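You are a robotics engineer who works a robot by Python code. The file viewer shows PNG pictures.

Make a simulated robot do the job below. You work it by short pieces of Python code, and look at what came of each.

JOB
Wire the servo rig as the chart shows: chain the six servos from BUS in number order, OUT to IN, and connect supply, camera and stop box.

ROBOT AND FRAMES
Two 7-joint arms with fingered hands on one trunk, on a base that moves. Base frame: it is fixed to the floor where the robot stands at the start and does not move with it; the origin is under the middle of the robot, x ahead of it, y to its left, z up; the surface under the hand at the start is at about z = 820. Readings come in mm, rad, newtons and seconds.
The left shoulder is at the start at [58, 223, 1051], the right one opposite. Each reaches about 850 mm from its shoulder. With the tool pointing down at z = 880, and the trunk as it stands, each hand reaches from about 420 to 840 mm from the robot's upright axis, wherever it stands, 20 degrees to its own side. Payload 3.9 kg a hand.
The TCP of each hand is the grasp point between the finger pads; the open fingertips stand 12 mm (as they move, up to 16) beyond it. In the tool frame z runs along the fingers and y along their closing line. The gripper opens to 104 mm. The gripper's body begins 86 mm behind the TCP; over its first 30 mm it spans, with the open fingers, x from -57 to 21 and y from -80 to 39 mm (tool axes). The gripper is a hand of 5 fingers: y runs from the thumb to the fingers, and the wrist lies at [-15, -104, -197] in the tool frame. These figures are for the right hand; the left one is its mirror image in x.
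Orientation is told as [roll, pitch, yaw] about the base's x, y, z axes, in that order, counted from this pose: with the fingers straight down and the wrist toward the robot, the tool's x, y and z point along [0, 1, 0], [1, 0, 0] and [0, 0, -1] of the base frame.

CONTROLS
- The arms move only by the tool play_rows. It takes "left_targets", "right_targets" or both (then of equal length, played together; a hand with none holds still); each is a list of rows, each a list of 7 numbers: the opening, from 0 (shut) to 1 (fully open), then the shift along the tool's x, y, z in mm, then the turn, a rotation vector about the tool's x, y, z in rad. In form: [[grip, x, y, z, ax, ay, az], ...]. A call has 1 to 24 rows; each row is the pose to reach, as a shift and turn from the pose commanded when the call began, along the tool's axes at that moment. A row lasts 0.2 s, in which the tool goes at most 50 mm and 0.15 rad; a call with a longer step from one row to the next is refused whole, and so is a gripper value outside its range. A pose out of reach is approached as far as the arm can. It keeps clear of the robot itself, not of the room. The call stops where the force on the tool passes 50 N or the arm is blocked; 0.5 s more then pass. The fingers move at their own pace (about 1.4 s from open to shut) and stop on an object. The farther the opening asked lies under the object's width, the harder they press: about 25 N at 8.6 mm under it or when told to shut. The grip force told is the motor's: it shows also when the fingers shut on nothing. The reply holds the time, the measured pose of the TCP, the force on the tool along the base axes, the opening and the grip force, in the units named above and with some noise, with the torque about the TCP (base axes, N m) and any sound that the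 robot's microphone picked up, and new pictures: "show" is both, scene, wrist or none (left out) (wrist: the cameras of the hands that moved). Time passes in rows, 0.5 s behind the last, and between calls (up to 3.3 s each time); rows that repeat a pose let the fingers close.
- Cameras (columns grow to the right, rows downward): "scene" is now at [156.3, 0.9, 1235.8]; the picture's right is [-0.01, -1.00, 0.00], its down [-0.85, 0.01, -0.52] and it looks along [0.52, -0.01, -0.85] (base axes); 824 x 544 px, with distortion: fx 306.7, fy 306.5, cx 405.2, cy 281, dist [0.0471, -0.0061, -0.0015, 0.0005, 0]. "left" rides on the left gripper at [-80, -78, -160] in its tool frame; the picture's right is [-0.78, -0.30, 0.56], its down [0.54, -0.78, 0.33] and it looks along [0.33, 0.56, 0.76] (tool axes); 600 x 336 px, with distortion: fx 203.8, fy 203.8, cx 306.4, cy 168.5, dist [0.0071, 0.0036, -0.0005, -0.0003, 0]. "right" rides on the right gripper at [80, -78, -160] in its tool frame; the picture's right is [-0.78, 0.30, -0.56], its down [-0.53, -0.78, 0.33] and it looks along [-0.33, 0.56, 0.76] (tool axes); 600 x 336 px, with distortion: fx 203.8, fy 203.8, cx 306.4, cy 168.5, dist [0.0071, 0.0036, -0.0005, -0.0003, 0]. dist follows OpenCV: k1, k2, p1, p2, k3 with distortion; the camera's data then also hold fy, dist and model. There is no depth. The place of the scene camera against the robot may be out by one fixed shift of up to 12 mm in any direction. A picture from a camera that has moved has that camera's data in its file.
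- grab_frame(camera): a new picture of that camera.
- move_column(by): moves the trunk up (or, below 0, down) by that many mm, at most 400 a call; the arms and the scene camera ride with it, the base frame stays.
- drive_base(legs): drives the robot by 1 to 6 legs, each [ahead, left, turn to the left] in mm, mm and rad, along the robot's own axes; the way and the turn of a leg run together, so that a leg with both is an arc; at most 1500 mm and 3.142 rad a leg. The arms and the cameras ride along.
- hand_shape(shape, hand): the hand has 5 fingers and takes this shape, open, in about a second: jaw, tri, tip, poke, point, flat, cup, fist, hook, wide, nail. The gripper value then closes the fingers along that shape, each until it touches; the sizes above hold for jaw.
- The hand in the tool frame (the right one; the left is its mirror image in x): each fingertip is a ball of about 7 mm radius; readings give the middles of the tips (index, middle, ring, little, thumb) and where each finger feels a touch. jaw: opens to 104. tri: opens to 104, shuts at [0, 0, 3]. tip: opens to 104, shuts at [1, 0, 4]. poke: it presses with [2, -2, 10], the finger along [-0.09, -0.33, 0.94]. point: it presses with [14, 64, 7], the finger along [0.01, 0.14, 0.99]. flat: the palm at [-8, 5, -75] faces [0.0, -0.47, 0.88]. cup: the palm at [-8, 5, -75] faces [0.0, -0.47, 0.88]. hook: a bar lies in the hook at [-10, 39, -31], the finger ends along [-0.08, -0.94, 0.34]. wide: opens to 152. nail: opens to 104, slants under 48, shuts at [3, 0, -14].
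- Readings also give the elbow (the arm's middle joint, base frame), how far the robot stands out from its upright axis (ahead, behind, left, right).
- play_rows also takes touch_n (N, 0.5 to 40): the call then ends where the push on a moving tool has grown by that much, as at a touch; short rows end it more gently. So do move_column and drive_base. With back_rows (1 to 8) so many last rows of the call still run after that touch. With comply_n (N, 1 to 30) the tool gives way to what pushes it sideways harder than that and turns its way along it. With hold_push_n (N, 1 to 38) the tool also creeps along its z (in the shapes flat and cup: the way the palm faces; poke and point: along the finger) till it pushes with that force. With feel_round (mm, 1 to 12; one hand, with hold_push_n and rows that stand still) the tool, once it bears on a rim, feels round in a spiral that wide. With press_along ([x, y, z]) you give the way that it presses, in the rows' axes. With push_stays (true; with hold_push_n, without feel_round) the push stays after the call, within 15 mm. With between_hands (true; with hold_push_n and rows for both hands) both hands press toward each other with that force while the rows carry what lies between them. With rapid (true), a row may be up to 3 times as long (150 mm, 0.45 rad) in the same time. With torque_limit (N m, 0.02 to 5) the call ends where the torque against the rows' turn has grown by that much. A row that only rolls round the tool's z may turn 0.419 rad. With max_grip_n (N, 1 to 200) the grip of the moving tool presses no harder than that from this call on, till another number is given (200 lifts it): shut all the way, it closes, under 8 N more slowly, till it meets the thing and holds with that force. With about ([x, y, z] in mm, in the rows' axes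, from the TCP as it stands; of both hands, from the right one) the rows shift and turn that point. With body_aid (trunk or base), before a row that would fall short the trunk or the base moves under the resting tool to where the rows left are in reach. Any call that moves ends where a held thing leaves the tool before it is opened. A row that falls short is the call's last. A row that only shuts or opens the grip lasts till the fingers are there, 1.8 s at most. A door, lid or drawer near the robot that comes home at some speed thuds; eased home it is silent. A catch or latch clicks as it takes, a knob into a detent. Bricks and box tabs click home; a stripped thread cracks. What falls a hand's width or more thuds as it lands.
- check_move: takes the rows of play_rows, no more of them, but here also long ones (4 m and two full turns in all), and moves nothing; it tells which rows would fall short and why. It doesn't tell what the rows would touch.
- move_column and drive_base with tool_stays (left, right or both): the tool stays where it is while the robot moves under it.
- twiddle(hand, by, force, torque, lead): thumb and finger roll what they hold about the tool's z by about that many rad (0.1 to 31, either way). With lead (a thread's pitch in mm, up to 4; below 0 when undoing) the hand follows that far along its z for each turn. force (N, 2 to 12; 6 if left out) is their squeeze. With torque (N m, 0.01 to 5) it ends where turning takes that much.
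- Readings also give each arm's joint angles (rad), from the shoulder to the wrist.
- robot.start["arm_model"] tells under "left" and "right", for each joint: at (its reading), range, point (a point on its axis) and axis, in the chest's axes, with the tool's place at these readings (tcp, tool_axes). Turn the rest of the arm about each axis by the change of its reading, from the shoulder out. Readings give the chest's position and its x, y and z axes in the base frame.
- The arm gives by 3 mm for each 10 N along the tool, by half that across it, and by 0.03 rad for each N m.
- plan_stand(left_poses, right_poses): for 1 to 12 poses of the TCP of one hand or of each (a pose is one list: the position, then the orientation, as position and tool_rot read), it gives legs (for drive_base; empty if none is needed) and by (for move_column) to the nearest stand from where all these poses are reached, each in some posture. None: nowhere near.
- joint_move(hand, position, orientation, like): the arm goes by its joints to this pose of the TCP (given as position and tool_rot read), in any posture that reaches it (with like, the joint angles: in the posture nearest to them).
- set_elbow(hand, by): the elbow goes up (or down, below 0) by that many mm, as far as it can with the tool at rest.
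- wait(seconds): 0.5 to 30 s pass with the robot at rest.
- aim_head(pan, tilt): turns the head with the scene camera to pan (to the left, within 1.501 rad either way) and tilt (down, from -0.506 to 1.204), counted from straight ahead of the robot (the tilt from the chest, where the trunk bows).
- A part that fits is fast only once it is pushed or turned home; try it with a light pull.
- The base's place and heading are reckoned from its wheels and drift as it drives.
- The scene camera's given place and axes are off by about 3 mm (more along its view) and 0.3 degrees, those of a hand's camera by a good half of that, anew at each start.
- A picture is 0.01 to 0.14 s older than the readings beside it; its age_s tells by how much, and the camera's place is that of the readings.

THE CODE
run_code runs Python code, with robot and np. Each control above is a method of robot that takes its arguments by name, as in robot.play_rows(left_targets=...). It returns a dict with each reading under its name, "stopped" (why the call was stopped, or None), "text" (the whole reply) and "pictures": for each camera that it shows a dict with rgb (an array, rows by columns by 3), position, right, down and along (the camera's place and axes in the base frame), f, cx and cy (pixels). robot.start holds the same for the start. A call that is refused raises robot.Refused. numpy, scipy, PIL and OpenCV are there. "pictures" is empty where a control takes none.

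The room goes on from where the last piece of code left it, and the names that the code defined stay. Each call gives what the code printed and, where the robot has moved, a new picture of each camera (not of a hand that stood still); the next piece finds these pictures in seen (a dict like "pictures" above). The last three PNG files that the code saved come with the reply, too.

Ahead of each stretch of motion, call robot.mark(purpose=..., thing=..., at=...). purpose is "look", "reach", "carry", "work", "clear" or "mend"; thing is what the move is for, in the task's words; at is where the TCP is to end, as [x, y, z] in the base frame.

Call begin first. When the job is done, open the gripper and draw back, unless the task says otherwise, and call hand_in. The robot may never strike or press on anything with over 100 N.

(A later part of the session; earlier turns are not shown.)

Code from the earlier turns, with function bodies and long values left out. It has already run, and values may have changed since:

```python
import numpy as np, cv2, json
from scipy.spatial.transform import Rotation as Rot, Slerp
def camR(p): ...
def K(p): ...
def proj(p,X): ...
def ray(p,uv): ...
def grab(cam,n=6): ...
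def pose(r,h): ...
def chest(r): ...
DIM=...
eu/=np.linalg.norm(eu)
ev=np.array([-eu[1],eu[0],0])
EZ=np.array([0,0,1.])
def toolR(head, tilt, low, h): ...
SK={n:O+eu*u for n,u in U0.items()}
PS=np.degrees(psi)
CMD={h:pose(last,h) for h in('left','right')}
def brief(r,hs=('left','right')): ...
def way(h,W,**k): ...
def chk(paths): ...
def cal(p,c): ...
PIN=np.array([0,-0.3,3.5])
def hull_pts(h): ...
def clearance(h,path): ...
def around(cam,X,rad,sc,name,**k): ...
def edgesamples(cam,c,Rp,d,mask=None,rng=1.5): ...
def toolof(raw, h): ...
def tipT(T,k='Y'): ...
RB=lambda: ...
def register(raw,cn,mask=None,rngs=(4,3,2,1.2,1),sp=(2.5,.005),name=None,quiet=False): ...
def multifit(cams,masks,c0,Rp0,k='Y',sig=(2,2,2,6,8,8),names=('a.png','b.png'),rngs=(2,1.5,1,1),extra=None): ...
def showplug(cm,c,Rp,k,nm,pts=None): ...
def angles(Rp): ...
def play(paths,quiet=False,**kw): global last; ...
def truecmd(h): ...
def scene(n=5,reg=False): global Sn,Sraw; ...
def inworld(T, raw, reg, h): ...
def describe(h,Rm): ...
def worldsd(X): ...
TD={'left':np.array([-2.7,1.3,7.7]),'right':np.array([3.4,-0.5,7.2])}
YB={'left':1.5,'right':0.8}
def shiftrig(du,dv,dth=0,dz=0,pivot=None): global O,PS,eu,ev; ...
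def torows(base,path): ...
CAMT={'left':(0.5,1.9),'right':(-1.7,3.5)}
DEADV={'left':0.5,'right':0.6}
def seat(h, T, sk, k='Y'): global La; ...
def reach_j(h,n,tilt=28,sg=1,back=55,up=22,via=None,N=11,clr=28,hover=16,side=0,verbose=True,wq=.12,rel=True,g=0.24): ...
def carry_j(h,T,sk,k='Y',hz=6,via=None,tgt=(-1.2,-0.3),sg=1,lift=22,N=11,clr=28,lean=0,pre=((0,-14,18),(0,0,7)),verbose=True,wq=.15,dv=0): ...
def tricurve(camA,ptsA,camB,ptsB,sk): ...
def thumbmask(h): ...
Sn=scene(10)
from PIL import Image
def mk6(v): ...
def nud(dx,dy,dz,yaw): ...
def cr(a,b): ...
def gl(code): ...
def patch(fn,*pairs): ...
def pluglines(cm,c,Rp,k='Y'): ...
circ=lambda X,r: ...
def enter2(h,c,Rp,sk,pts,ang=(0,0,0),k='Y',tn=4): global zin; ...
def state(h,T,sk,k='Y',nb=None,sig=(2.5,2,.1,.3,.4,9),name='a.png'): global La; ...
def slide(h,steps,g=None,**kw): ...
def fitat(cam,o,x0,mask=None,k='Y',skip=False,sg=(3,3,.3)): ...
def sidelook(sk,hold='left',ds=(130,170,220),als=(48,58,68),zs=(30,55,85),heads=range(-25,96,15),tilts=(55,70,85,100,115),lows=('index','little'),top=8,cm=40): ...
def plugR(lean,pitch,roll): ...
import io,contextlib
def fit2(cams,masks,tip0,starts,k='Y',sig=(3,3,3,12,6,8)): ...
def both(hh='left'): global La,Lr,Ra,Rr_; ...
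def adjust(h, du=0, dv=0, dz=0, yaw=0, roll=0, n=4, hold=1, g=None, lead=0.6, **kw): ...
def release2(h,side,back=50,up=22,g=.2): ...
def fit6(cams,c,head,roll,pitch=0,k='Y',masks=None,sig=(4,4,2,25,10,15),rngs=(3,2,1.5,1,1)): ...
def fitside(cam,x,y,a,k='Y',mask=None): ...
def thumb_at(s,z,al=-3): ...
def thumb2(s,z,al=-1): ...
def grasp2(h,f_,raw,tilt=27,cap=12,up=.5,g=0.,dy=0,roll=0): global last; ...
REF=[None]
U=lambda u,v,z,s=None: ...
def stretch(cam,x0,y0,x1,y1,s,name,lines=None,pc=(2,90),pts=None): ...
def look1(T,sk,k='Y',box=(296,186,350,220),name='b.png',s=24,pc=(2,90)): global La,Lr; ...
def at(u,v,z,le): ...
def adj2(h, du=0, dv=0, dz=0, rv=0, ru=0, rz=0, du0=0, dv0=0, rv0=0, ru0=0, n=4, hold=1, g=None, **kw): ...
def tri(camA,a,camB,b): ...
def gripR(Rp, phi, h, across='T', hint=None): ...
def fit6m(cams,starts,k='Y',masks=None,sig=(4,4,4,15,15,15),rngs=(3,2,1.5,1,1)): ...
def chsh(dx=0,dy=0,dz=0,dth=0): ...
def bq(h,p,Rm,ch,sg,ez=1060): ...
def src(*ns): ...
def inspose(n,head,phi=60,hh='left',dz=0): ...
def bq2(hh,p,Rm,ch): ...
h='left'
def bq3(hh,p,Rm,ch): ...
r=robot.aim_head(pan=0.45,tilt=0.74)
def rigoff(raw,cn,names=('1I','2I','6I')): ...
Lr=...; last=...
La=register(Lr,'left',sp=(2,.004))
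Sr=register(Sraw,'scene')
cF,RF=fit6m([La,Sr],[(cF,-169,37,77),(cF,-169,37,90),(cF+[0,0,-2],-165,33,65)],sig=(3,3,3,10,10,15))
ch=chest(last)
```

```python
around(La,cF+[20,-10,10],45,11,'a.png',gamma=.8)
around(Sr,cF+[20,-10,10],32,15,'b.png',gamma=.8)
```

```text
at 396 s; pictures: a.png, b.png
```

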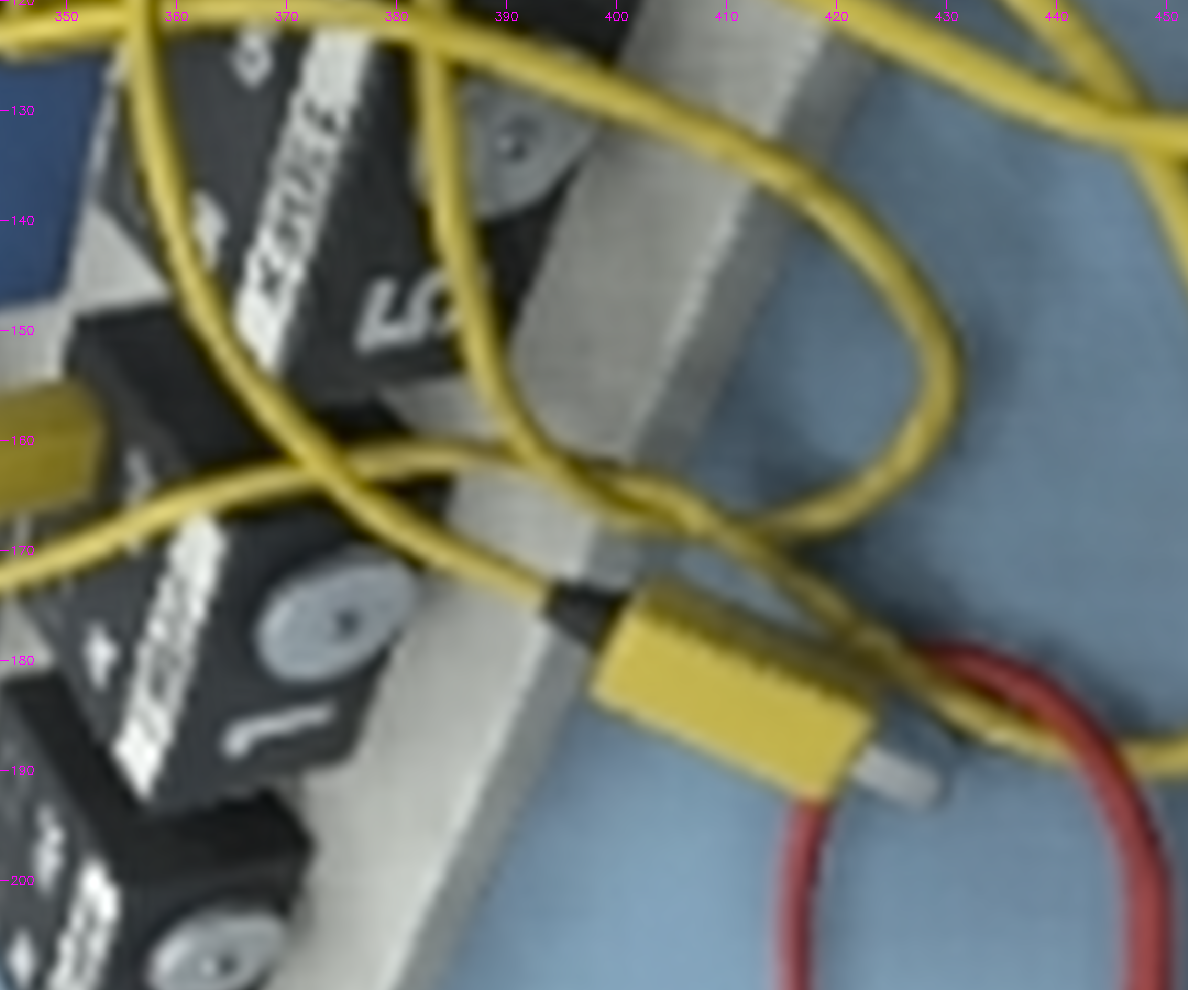

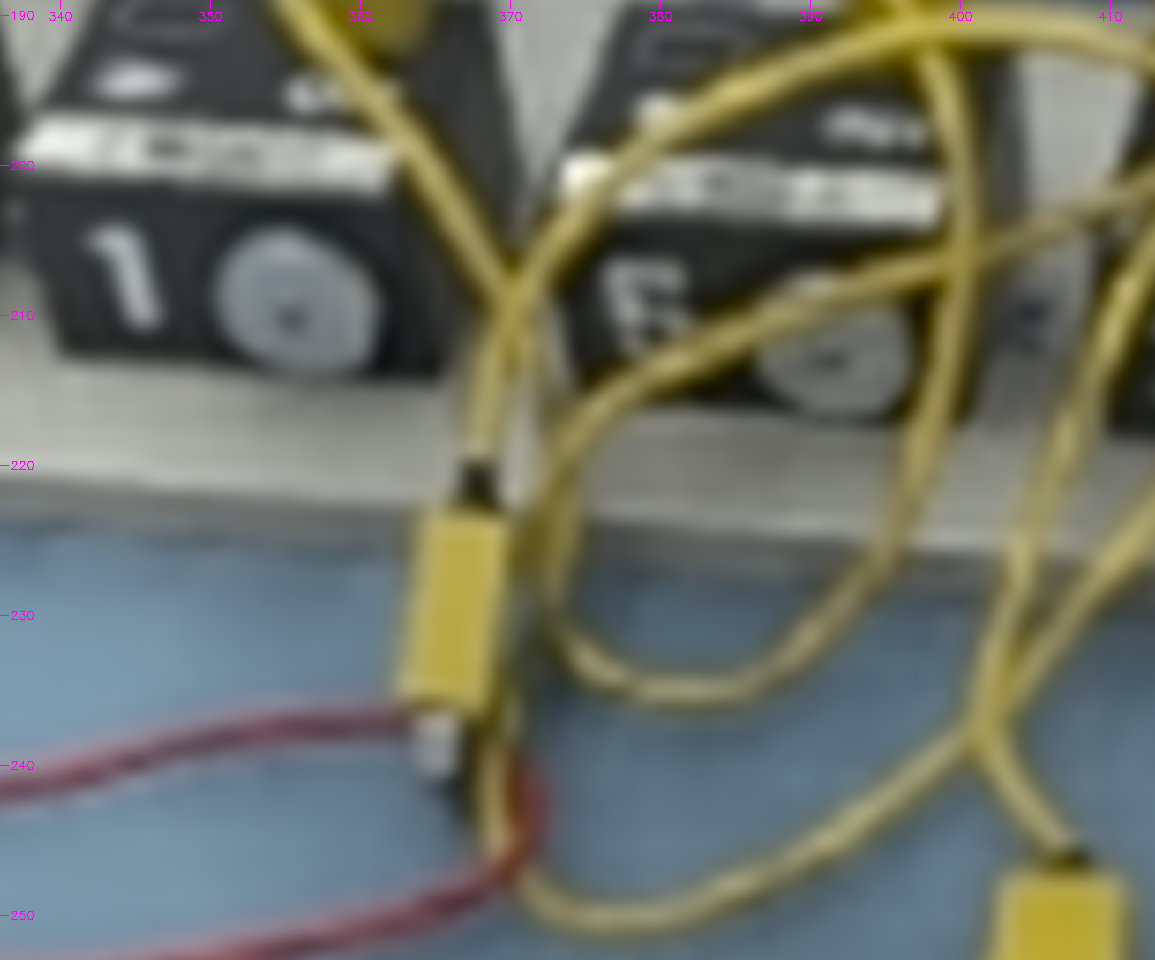

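```python
print(TD,PIN,CAMT,DEADV)
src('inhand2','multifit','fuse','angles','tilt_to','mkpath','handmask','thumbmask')
Rg=gripR(RF,57,h,hint=[0,-1,0]); Rg=Rot.from_rotvec(RF[:,0]*np.radians(0)).as_matrix()@Rg
for a in(-7,7):
    R_=Rot.from_rotvec(RF[:,0]*np.radians(a)).as_matrix()@Rg; print(a,describe(h,R_))
```

```text
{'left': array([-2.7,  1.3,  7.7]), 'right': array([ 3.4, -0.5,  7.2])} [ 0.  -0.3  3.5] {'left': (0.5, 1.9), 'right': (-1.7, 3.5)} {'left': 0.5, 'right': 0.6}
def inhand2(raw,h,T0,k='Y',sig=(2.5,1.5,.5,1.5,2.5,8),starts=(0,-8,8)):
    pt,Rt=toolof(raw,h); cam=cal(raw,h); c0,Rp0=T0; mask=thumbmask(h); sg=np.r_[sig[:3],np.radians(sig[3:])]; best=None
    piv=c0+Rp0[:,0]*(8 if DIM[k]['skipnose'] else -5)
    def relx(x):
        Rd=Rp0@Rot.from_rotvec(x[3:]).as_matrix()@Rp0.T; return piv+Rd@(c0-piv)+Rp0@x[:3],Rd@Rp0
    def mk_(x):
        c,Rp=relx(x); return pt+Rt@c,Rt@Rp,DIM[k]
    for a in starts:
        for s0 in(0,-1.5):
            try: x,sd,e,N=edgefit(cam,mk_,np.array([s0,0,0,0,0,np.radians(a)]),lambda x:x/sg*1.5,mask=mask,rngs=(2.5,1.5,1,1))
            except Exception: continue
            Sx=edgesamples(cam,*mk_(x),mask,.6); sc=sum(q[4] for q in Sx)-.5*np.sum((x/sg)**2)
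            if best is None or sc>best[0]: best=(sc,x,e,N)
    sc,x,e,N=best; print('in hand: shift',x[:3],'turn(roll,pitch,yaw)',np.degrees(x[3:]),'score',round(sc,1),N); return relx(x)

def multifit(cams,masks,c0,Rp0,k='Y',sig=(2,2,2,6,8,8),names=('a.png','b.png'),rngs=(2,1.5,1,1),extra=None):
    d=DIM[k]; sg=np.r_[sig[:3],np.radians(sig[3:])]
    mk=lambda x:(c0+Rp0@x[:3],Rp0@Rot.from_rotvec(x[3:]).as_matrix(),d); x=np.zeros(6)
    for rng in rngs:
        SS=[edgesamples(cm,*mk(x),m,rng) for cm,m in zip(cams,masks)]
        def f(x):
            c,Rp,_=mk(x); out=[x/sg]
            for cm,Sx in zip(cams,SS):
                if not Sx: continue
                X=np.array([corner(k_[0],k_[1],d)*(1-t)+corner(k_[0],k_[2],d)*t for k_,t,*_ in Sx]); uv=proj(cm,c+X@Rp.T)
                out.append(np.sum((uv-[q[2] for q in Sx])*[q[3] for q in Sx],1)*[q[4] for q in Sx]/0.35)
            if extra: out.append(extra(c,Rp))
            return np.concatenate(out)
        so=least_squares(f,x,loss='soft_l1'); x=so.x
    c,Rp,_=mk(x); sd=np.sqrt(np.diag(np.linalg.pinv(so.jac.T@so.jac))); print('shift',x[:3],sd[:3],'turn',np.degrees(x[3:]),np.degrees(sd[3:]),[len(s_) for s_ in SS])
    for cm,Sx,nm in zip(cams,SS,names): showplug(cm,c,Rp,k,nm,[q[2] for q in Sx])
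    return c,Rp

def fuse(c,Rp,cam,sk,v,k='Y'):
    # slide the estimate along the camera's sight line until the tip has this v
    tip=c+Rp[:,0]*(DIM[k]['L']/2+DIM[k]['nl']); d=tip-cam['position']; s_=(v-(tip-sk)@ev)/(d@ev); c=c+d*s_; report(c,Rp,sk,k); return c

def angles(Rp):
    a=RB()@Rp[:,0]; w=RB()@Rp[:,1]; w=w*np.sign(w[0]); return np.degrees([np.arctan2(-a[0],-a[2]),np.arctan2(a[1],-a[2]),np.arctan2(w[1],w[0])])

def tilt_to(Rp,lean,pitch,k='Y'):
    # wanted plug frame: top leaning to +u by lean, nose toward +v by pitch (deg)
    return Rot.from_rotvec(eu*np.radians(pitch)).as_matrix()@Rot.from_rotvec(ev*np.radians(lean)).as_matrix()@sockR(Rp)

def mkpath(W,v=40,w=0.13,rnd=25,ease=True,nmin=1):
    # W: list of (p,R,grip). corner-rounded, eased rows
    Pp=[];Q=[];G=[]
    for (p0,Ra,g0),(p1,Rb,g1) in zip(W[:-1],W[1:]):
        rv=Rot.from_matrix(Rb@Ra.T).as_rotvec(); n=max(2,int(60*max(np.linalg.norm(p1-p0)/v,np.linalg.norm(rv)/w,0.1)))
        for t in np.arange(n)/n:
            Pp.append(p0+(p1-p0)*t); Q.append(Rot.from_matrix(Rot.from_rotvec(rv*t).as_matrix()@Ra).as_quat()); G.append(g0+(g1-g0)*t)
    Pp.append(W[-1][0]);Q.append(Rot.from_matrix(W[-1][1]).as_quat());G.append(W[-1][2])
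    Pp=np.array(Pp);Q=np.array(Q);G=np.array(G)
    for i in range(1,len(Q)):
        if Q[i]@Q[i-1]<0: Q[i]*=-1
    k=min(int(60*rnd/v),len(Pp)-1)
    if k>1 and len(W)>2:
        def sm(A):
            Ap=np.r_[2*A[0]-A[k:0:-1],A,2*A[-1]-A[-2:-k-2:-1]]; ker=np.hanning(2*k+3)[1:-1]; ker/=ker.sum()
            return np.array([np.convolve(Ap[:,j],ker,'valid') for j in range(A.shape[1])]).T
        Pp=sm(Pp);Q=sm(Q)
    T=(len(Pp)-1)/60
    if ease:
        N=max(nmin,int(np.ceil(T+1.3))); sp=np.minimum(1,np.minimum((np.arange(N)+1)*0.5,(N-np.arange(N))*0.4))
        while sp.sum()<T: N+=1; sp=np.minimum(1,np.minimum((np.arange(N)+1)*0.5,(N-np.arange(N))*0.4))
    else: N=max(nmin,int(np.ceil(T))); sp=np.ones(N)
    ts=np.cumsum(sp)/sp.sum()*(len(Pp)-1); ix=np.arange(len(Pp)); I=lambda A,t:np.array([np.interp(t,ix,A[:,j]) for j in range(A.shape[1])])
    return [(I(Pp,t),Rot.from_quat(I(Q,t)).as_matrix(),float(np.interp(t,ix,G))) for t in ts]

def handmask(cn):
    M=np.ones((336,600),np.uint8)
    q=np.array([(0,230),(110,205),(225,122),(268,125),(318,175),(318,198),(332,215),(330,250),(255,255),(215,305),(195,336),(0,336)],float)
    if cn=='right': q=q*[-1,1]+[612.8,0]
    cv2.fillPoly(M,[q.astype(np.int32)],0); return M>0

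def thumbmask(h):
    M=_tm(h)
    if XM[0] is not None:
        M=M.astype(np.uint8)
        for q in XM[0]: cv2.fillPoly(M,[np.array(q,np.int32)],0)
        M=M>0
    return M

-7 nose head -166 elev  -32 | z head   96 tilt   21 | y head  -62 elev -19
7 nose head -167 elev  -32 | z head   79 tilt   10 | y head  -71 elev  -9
at 396 s; pictures: none, as the robot has not moved
```

```python
PINC={'left':np.array([0.3,1.3,3.6]),'right':np.array([0.4,-0.5,3.15])}
Rg=Rot.from_rotvec(RF[:,0]*np.radians(6)).as_matrix()@gripR(RF,60,h,hint=[0,-1,0]); pg=cF-RF[:,0]*4.5-Rg@PIN
Hh,rr=hull_pts(h); print('clear',(worldsd(pg+Hh@Rg.T)-rr).round()); print((pg+Hh@Rg.T)[3:6].round())
CMD[h]=(truecmd(h),CMD[h][1]); print(CMD[h][0],describe(h,CMD[h][1]))
pth=way(h,[(pg-Rg[:,2]*60+[-6,0,0],Rg,.22),(pg-Rg[:,2]*18,Rg,.22)],v=30,w=.13,rnd=20); r_=chk({h:pth}); clearance(h,pth)
```

```text
clear [146. 130.  84.   7.   4.  20.  33.  44.  75.  51.  63. 160.]
[[598. 159. 877.]
 [588. 157. 867.]
 [572. 152. 866.]]
[533.1  152.46 969.29] nose head  -86 elev  -78 | z head   93 tilt   50 | y head    3 elev   0
14 rows: every row is in reach
left fingertips at the last pose, as now bent (base frame): [[548.0, 151.0, 856.0], [546.0, 165.0, 911.0], [559.0, 171.0, 922.0], [569.0, 174.0, 930.0], [536.0, 188.0, 864.0]]
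min clearance [166. 200. 148.  26.  15.  48.  65.  72. 111.  88. 101. 187.]
at 396 s; pictures: scene
```

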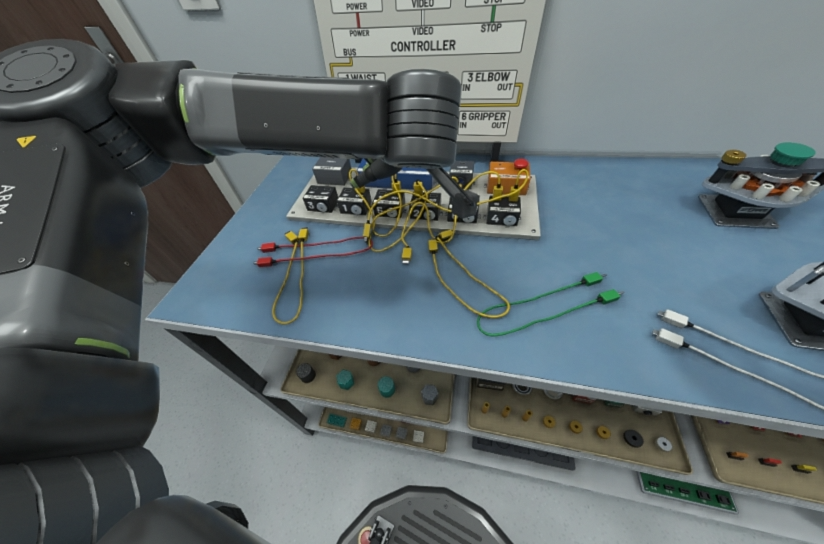

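```python
def tc(camA,ptsA,camB,ptsB):
    B=np.array(ptsB,float); t=np.linspace(0,len(B)-1,300); Bd=np.c_[np.interp(t,range(len(B)),B[:,0]),np.interp(t,range(len(B)),B[:,1])]; out=[]
    for a in ptsA:
        d=np.ravel(ray(camA,a)); d=d/np.linalg.norm(d); s_=np.arange(60,800,.5); X=camA['position']+s_[:,None]*d; uv=proj(camB,X)
        D=np.linalg.norm(uv[:,None]-Bd[None],axis=2).min(1); i=D.argmin(); out.append(np.r_[X[i],D[i]])
    return np.array(out)
Fc=tc(La,[(393,174),(383,170),(374,163),(365,152),(359,140),(357,125)],Sr,[(368,219),(369,212),(372,207),(377,201),(385,195),(395,191),(405,190),(412,193)]); print(Fc.round(1))
Bc=tc(La,[(383,130),(385,145),(390,159),(398,166),(410,168),(422,166)],Sr,[(412,201),(400,206),(388,209),(378,214),(373,222),(373,230),(376,234),(382,235)]); print(Bc.round(1))
Bc2=tc(La,[(360,121),(375,121),(390,126),(405,131),(420,139),(430,152)],Sr,[(396,188),(399,196),(400,206),(398,218),(395,226),(390,231),(382,235)]); print(Bc2.round(1))
for X in(Fc,Bc,Bc2): print(((X[:,:3]-pg)@Rg).round().tolist())
print(last['left_fingertips'])
```

```text
[[556.1 175.5 853.5   0.6]
 [565.4 177.4 861.6   0.1]
 [576.3 174.5 870.    0.1]
 [589.1 165.2 880.    0.1]
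 [600.2 153.4 887.1   0. ]
 [618.  146.4 883.8   0. ]]
[[599.6 141.7 859.3   0. ]
 [587.1 155.4 857.    0. ]
 [570.8 163.1 855.5   0. ]
 [561.2 167.2 847.7   0. ]
 [554.9 167.  834.5   0.1]
 [549.8 158.1 826.5   0. ]]
[[612.6 134.1 886.5   0. ]
 [602.4 126.7 875.1   0.1]
 [586.6 120.4 867.8   0.1]
 [576.1 119.8 855.9   0.1]
 [567.6 127.6 837.5   0. ]
 [562.5 152.2 810.    1.9]]
[[14.0, -0.0, -6.0], [24.0, -0.0, -13.0], [35.0, 4.0, -20.0], [46.0, 15.0, -31.0], [54.0, 29.0, -40.0], [68.0, 41.0, -36.0]]
[[46.0, 44.0, -15.0], [38.0, 28.0, -11.0], [24.0, 16.0, -9.0], [15.0, 10.0, -1.0], [8.0, 11.0, 11.0], [-1.0, 19.0, 17.0]]
[[60.0, 51.0, -42.0], [46.0, 56.0, -33.0], [28.0, 59.0, -29.0], [17.0, 58.0, -18.0], [8.0, 51.0, 1.0], [7.0, 31.0, 32.0]]
[[-1.5, 20.7, 4.9], [8.8, -3.3, -46.5], [25.7, -7.1, -54.9], [36.5, -8.2, -62.3], [0.1, -19.7, 2.6]]
at 396 s; pictures: none, as the robot has not moved
```

```python
robot.mark(purpose='reach',thing='yellow lead for servo 5 IN',at=list(map(float,pg)))
play({h:pth},max_grip_n=14)
def meas(c,Rp,k='Y',sig=(3,3,3,8,8,10),starts=None,useS=True,hh=None):
    global La,Sr,Lr
    hh=hh or h; grab(hh,1); Lr=grab(hh,6); La=cal(Lr,hh)
    cams=[La]; masks=[thumbmask(hh)]
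    A=register(Lr,hh,sp=(1.5,.003),quiet=True); cams=[A]
    if useS:
        scene(6); Sr=register(Sraw,'scene',quiet=True); cams.append(Sr); masks.append(None)
    e=Rot.from_matrix(Rp).as_euler('ZYX',degrees=True)
    c,Rp=fit6m(cams,starts or [(c,*e)],k=k,masks=masks,sig=sig)
    showplug(A,c,Rp,k,'a.png')
    if useS: showplug(Sr,c,Rp,k,'b.png')
    # back to the tag's tool frame
    pt,Rt=toolof(Lr,hh); D=camR(A)@camR(La).T; c0=La['position']+D.T@(c-A['position']); T=(Rt.T@(c0-pt),Rt.T@D.T@Rp); La=A
    print('in tool: centre',T[0],'axis',T[1][:,0],'W dir',T[1][:,1],'T dir',T[1][:,2]); return c,Rp,T
cF,RF,T=meas(cF,RF)
```

```text
t 399.7 stopped None
  left [540.4 168.3 862.8] dcmd [-1.64 -0.48 -0.73] drot [0.18 0.14 0.05] F [0.6, 0.1, -0.2] T [0.04, 0.01, 0.0] w 23.5 gf 0.1 q [ 1.77  1.13 -1.56  1.61  1.84 -1.2  -0.86] 
    tips [-0.2, 18.7, 4.5] [-0.3, -19.3, 2.8]
   left joints allow a turn about the tool's z of [2.269, -3.491]
[539.98 172.55 840.06] head,pitch,roll [-170.72   36.09   70.36] [45, 23]
in tool: centre [-4.01 -0.15 24.07] axis [-0.87 -0.03  0.49] W dir [-0.49  0.1  -0.87] T dir [-0.02 -0.99 -0.11]
at 400 s; pictures: scene, left, a.png, b.png
```

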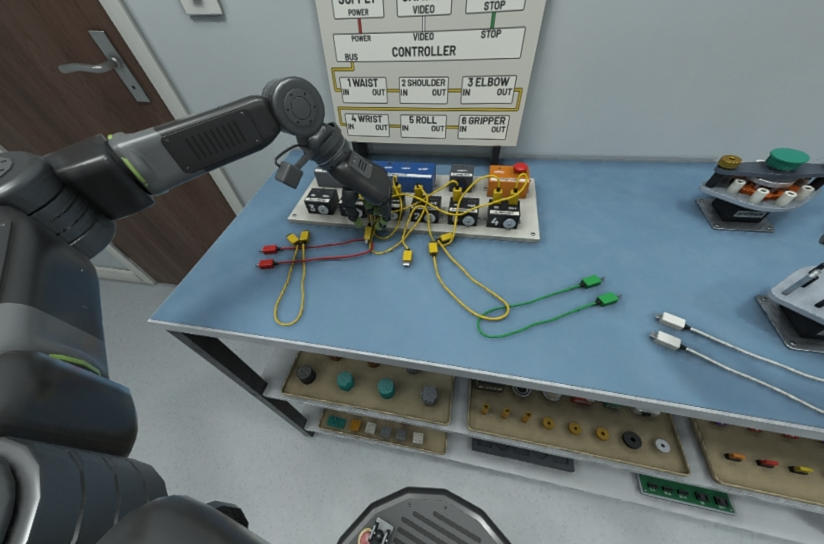

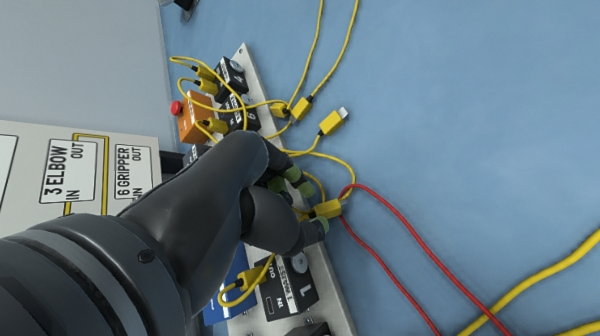

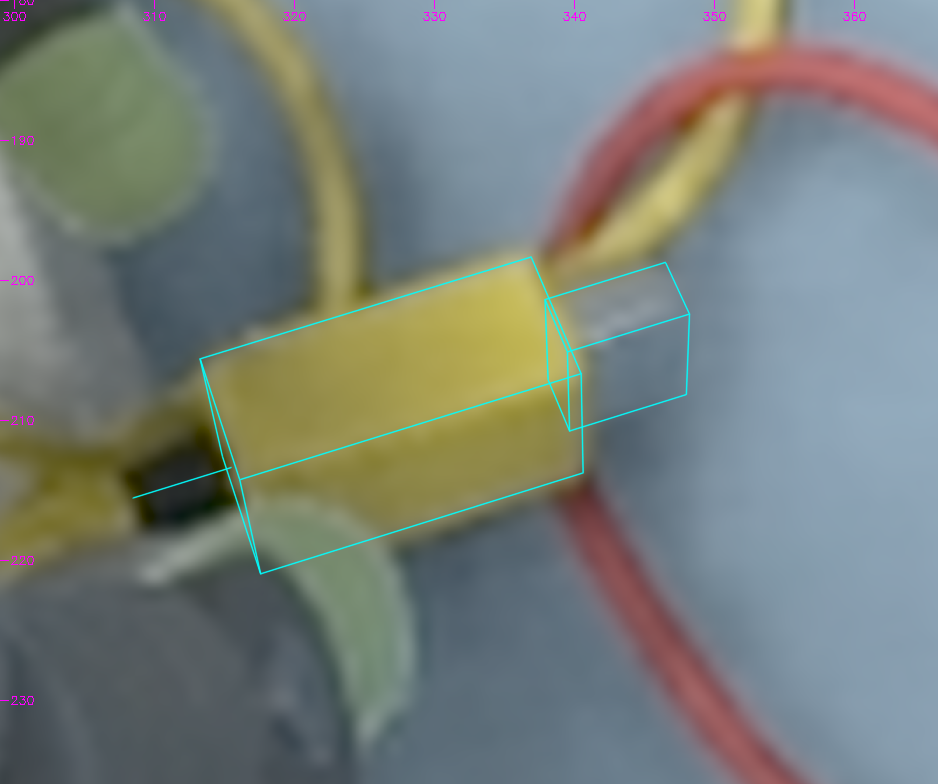

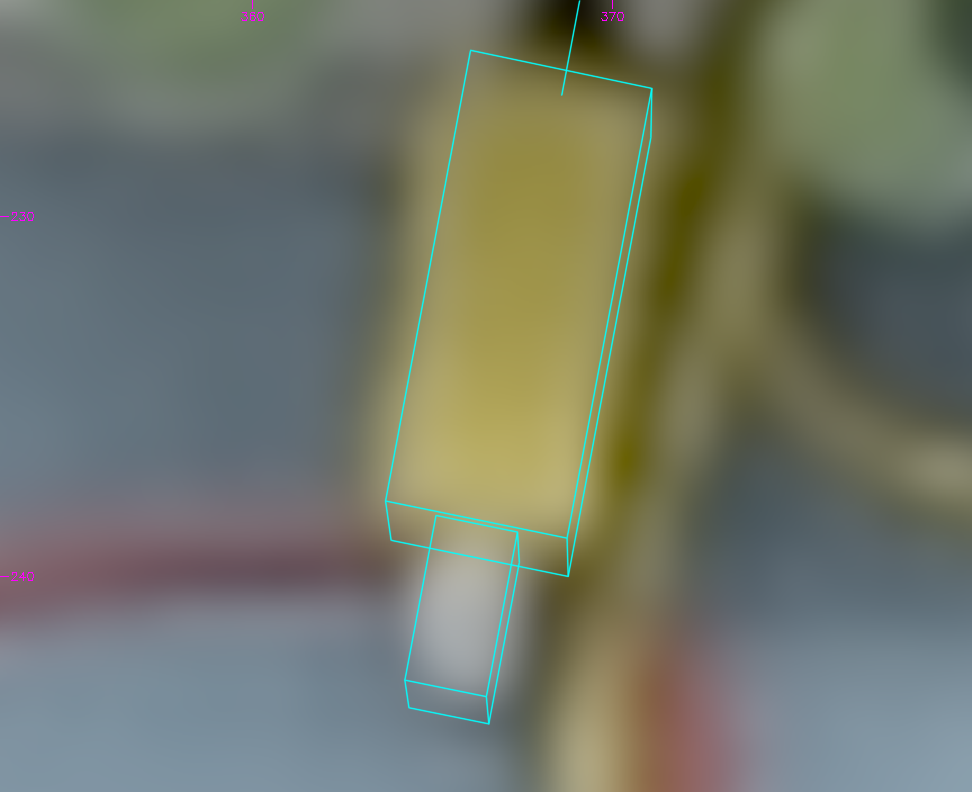

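```python
d=T[0]-4.5*T[1][:,0]-PINC[h]; print(d)
CMD[h]=(truecmd(h),CMD[h][1]); p,Rm=CMD[h]
play({h:way(h,[(p+Rm@(d*[1,1,.5]),Rm),(p+Rm@d,Rm)],v=7,w=.08,rnd=5)})
cF,RF,T=meas(cF,RF)
print(T[0]-4.5*T[1][:,0]-PINC[h])
```

```text
[-0.37 -1.31 18.28]
t 400.9 stopped None
  left [542.5 172.9 846.2] dcmd [-0.66 -0.49  0.58] drot [0.2  0.09 0.1 ] F [-0.1, 0.3, -1.2] T [0.0, -0.04, 0.01] w 23.5 gf 0.1 q [ 1.8   1.14 -1.63  1.6   1.86 -1.15 -0.89] 
    tips [-0.2, 18.7, 4.5] [-0.3, -19.3, 2.8]
   left joints allow a turn about the tool's z of [2.269, -3.316]
[539.76 172.53 840.  ] head,pitch,roll [-169.66   34.82   71.91] [49, 22]
in tool: centre [-4.34  0.86  6.14] axis [-0.89 -0.02  0.46] W dir [-0.46  0.09 -0.88] T dir [-0.02 -1.   -0.09]
[-0.65 -0.34  0.45]
at 401 s; pictures: scene, left, a.png, b.png
```

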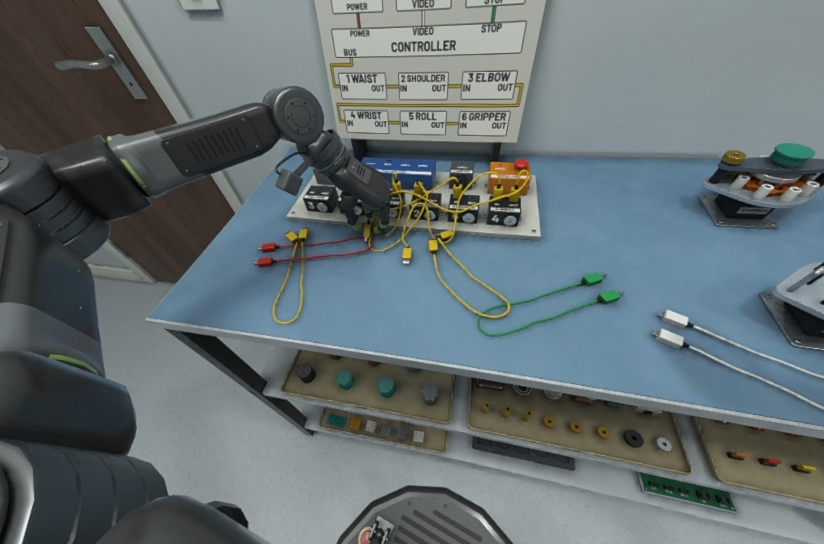

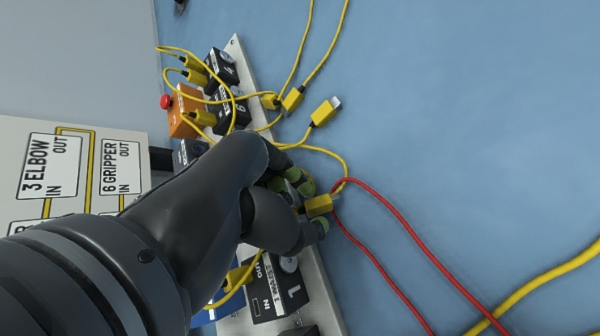

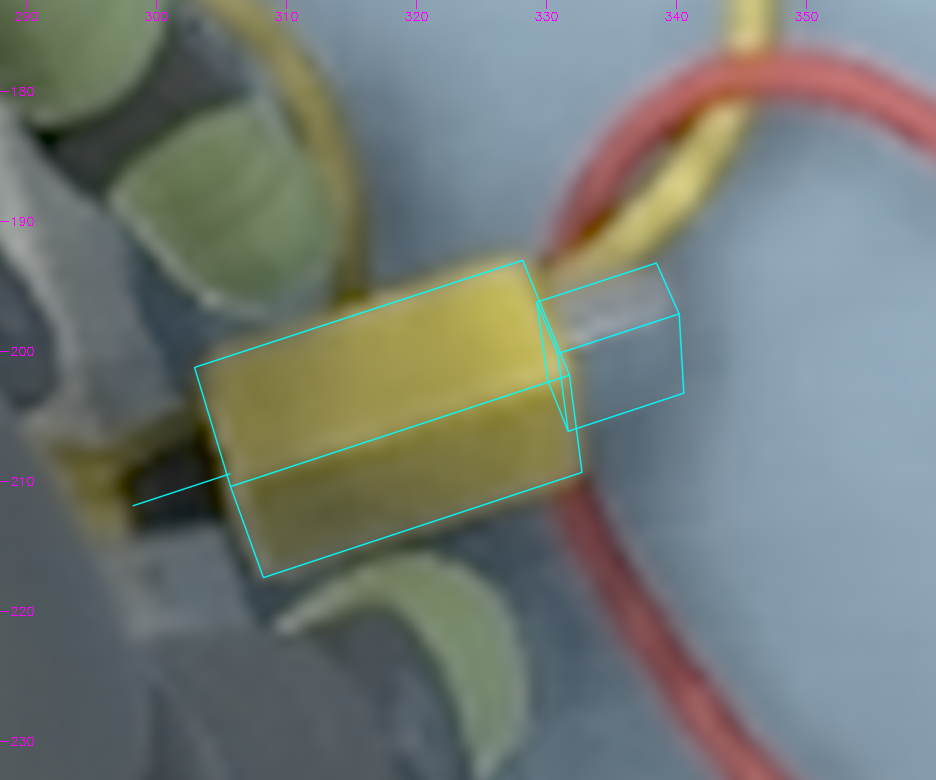

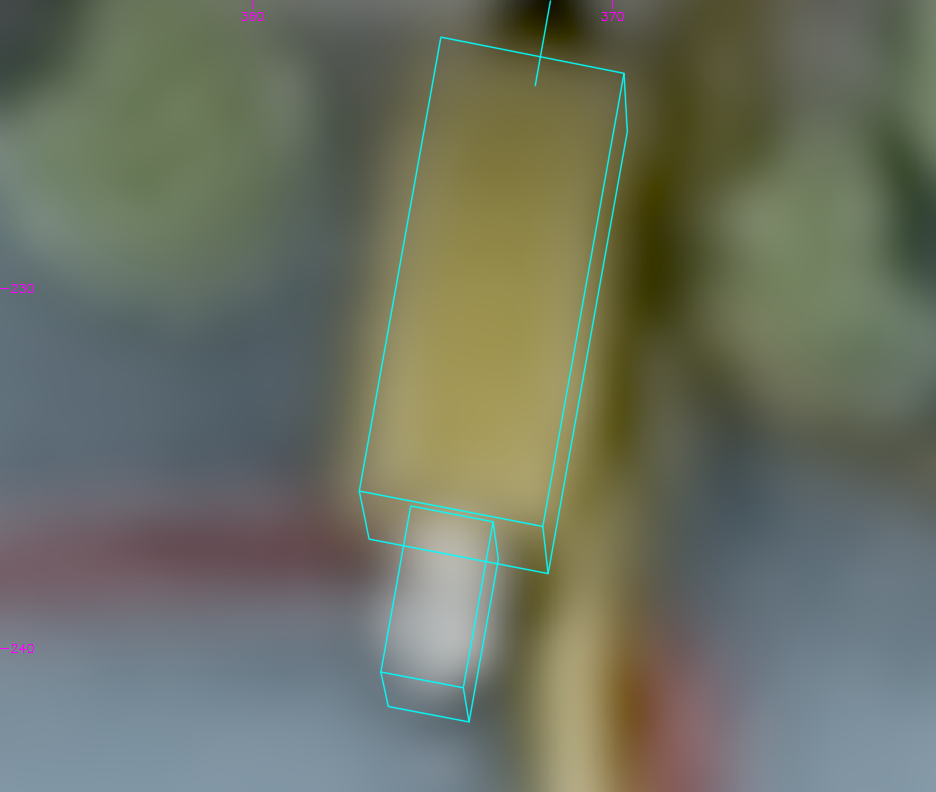

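```python
p,Rm=CMD[h]; d=np.array([-.4,-.3,.6])
play({h:[(p+Rm@d,Rm,.17),(p+Rm@d,Rm,0),(p+Rm@d,Rm,0)]},max_grip_n=14)
cF,RF,T=meas(cF,RF)
print(T[0]-4.5*T[1][:,0]-PINC[h]); print({k:v for k,v in last.items() if 'touch' in k or 'feel' in k})
```

```text
t 402.4 stopped None
  left [541.9 174.1 846.6] dcmd [-0.83  0.42  1.57] drot [0.18 0.14 0.11] F [-0.4, 0.0, -0.5] T [0.02, 0.01, -0.01] w 14.4 gf 13.9 q [ 1.8   1.14 -1.63  1.6   1.86 -1.15 -0.89] 
    tips [-1.6, 11.1, 2.9] [-0.1, -10.7, 2.2]
   left_mean force [0.09, 0.07, -0.24]
   left_touch [[-1.5, 7.3, 2.2], None, None, None, [-0.3, -5.2, 1.9]]
   right_mean force [0.13, 0.15, 0.06]
   left joints allow a turn about the tool's z of [2.269, -3.316]
[538.62 173.   841.24] head,pitch,roll [-173.38   37.58   70.41] [56, 19]
in tool: centre [-4.58  1.05  4.44] axis [-0.86 -0.06  0.51] W dir [-0.52  0.07 -0.85] T dir [ 0.02 -1.   -0.09]
[-1.03  0.03 -1.47]
{'left_touch': [[-1.5, 7.3, 2.2], None, None, None, [-0.3, -5.2, 1.9]]}
at 402 s; pictures: scene, left, a.png, b.png
```

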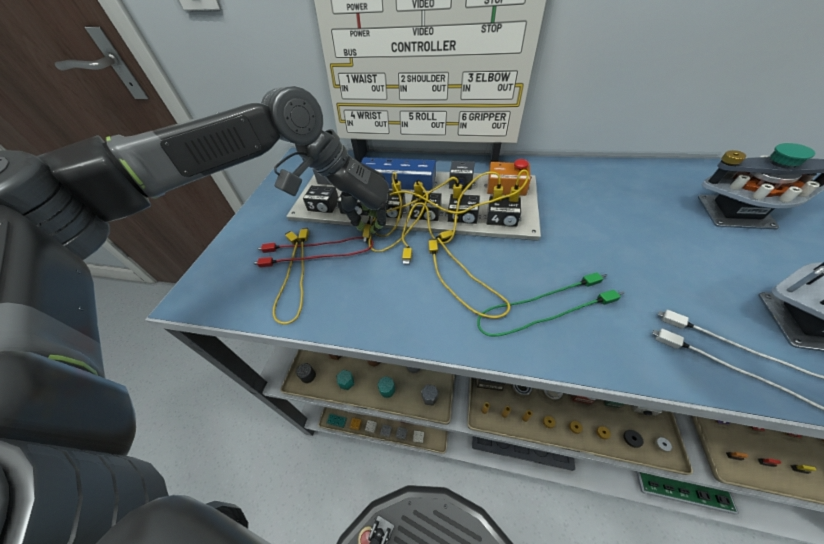

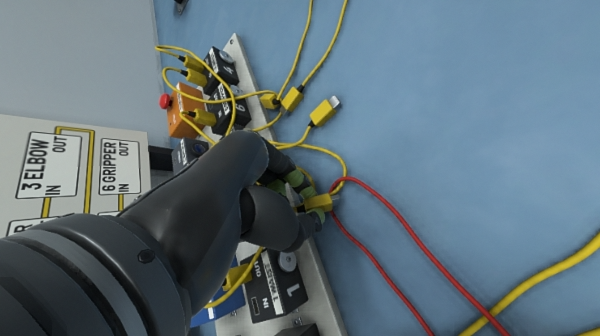

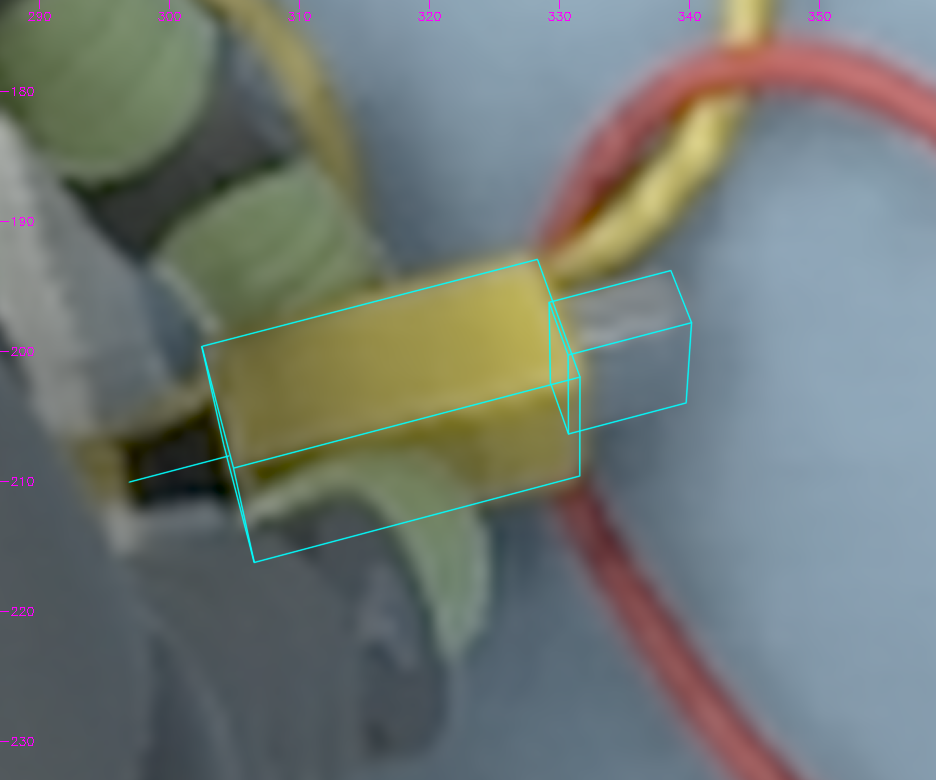

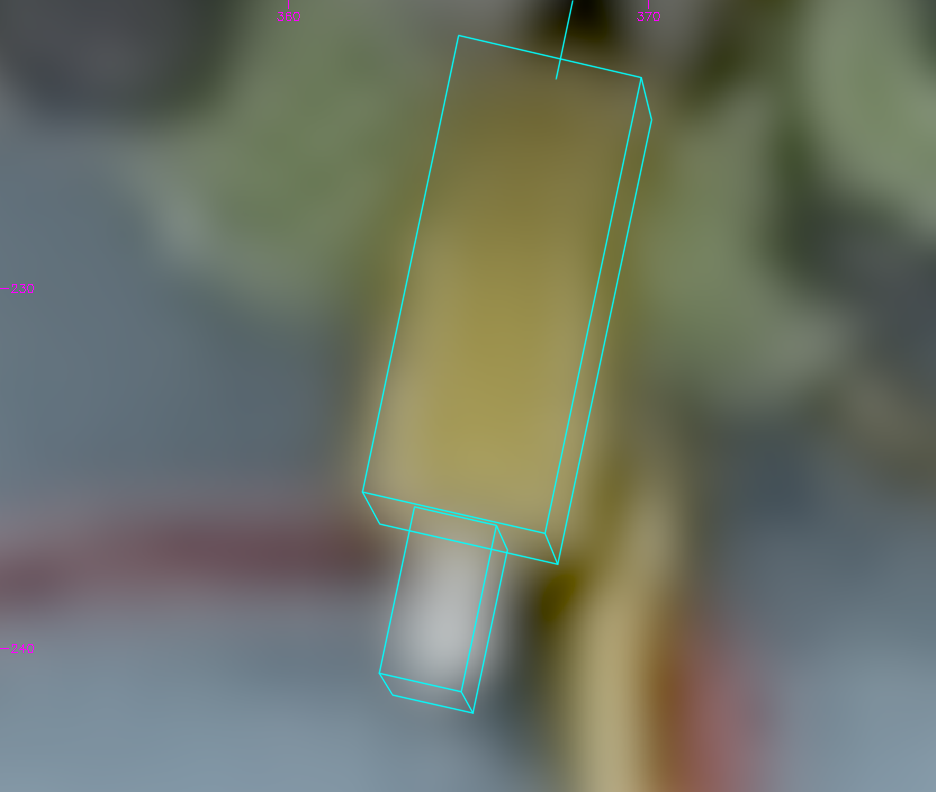

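```python
sk=SK['5I']; REF[0]=toolR(PS+90,60,'index',h); YB['left']=0.8
T=(T[0],Rot.from_rotvec([0,0,0]).as_matrix()@T[1])
# use the grip-constrained attitude: wide faces square to the closing line
a=T[1][:,0].copy(); a[1]*=.4; a/=np.linalg.norm(a); t_=np.array([0,-1.,-.04]); t_-=a*(a@t_); t_/=np.linalg.norm(t_); T=(T[0],np.array([a,np.cross(t_,a),t_]).T); print(T)
pc=CMD[h][0]
pth=carry_j(h,T,sk,hz=6,tgt=(-0.5,0),sg=-1,lift=30,via=[pc+[5,2,62],sk+np.array([-6,-40,66])@RB()],pre=((-5,-10,26),(-1,0,9)),clr=22)
```

```text
(array([-4.58,  1.05,  4.44]), array([[-0.86, -0.52,  0.  ],
       [-0.02,  0.03, -1.  ],
       [ 0.51, -0.86, -0.04]]))
cost 3.6
[ 1.84  1.14 -1.6   1.59  1.88 -1.21 -0.89] [543. 174. 875.] 89 1069 nose head -168 elev  -35 | z head   69 tilt   12 | y head  -71 elev  -9
[ 1.95  1.06 -1.66  1.6   1.62 -1.31 -0.05] [550. 173. 897.] 106 1089 nose head -132 elev  -30 | z head  133 tilt   17 | y head  -32 elev -17
[ 2.05  0.9  -1.76  1.6   1.36 -1.49  0.41] [568. 177. 919.] 106 1116 nose head -117 elev  -43 | z head  126 tilt   27 | y head   -7 elev -19
[ 2.12  0.7  -1.95  1.58  1.12 -1.64  0.68] [591. 178. 934.] 106 1145 nose head -108 elev  -65 | z head  112 tilt   41 | y head    8 elev -11
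[ 2.14  0.48 -2.24  1.55  0.92 -1.68  0.9 ] [618. 182. 927.] 106 1159 nose head  -51 elev  -86 | z head  101 tilt   59 | y head   11 elev   1
min clearance [ 65. 137. 107.  21.  11.  30.  60.  55.  58.  44.  96. 112.]
tip [[-16.0, -106.0, -27.0], [-10.0, -104.0, -4.0], [-4.0, -101.0, 5.0], [-0.0, -96.0, 14.0], [1.0, -84.0, 24.0], [2.0, -64.0, 34.0], [1.0, -45.0, 40.0], [-3.0, -23.0, 34.0], [-2.0, -1.0, 16.0]]
18 rows: every row is in reach
at 402 s; pictures: scene
```

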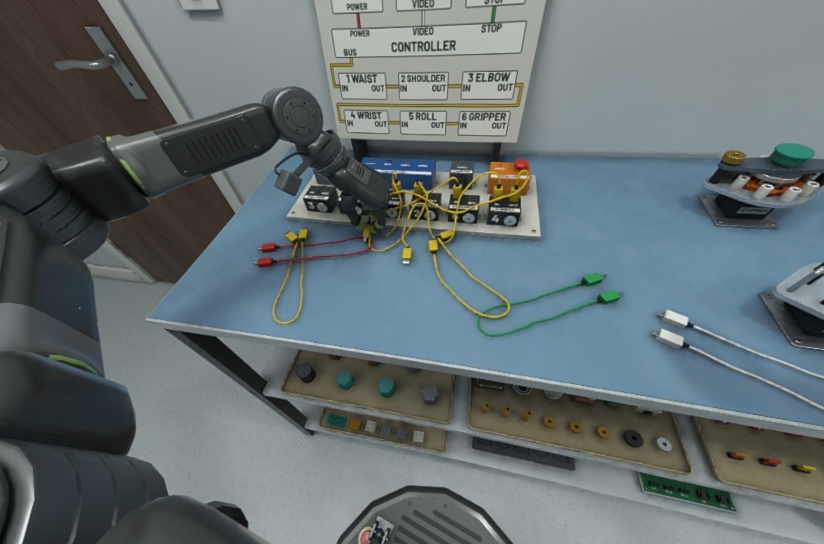

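```python
robot.mark(purpose='carry',thing='yellow lead from servo 4 OUT to servo 5 IN',at=list(map(float,pth[-1][0])))
play({h:pth})
def hov(T,sk,k='Y',useS=True,sig=(2.5,2.5,2,6,5,6),starts=((0,0,0),)):
    global La,Sr,Lr
    grab(h,1); Lr=grab(h,8); La=register(Lr,h,sp=(1.5,.003),quiet=True); cams=[La]; masks=[thumbmask(h)]
    if useS: scene(10); Sr=register(Sraw,'scene',quiet=True); cams.append(Sr); masks.append(None)
    pm,Rm=pose(last,h); print('dead reckoning tip',RB()@(pm+Rm@(tipT(T,k)-[0,YB[h],0])-sk))
    c,Rp=inworld(T,Lr,La,h); print('prior tip',RB()@(c+Rp[:,0]*(DIM[k]['L']/2+DIM[k]['nl'])-sk),angles(Rp))
    best=None
    for s in starts:
        R_=Rot.from_rotvec(np.radians(ev*s[0]+eu*s[1]+EZ*s[2])).as_matrix(); pv=c-Rp[:,0]*4.5
        with contextlib.redirect_stdout(io.StringIO()): c1,R1_=multifit(cams,masks,pv+R_@(c-pv),R_@Rp,k=k,sig=sig,rngs=(2.5,2,1.5,1,1),names=())
        sc=[sum(q[4] for q in edgesamples(cm,c1,R1_,DIM[k],m,.6)) for cm,m in zip(cams,masks)]
        print(s,'tip',RB()@(c1+R1_[:,0]*(DIM[k]['L']/2+DIM[k]['nl'])-sk),'lean,pitch,roll',angles(R1_),np.round(sc))
        if best is None or sum(sc)>best[0]: best=(sum(sc),c1,R1_)
    c,Rp=best[1:]; showplug(La,c,Rp,k,'a.png')
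    if useS: showplug(Sr,c,Rp,k,'b.png')
    pt,Rt=toolof(Lr,h); c0=cal(Lr,h); D=camR(La)@camR(c0).T; T1=(Rt.T@(c0['position']+D.T@(c-La['position'])-pt),Rt.T@D.T@Rp); print('T',T1[0],T1[1][:,0]); return c,Rp,T1
c,Rp,T1=hov(T,sk,starts=((0,0,0),(-8,0,0),(8,0,0)))
```

```text
t 407.1 stopped None
  left [629.3 178.7 901.6] dcmd [ 0.66 -0.6   0.52] drot [ 0.2  -0.09 -0.07] F [-0.2, -0.8, -0.5] T [0.0, 0.0, -0.02] w 13.7 gf 14.1 q [ 1.98  0.5  -2.09  1.49  0.78 -1.73  0.85] 
    tips [-1.6, 11.1, 2.9] [-0.1, -10.7, 2.2]
   left_touch [[-0.9, 6.5, 2.6], None, None, None, [0.8, -5.3, 2.7]]
   left joints allow a turn about the tool's z of [1.92, -1.047]
dead reckoning tip [0.15 0.56 6.52]
prior tip [ 0.7  -0.17  6.97] [ 0.05  0.12 -0.1 ]
(0, 0, 0) tip [-1.06 -0.16  6.6 ] lean,pitch,roll [-0.79 -1.47 -1.13] [32. 13.]
(-8, 0, 0) tip [-0.41  2.93  6.28] lean,pitch,roll [-0.64  7.46 10.77] [29. 15.]
(8, 0, 0) tip [-1.18 -0.25  6.57] lean,pitch,roll [-0.57 -1.87 -1.69] [31. 14.]
T [-3.85  1.64  6.49] [-0.86 -0.06  0.5 ]
at 407 s; pictures: scene, left, a.png, b.png
```

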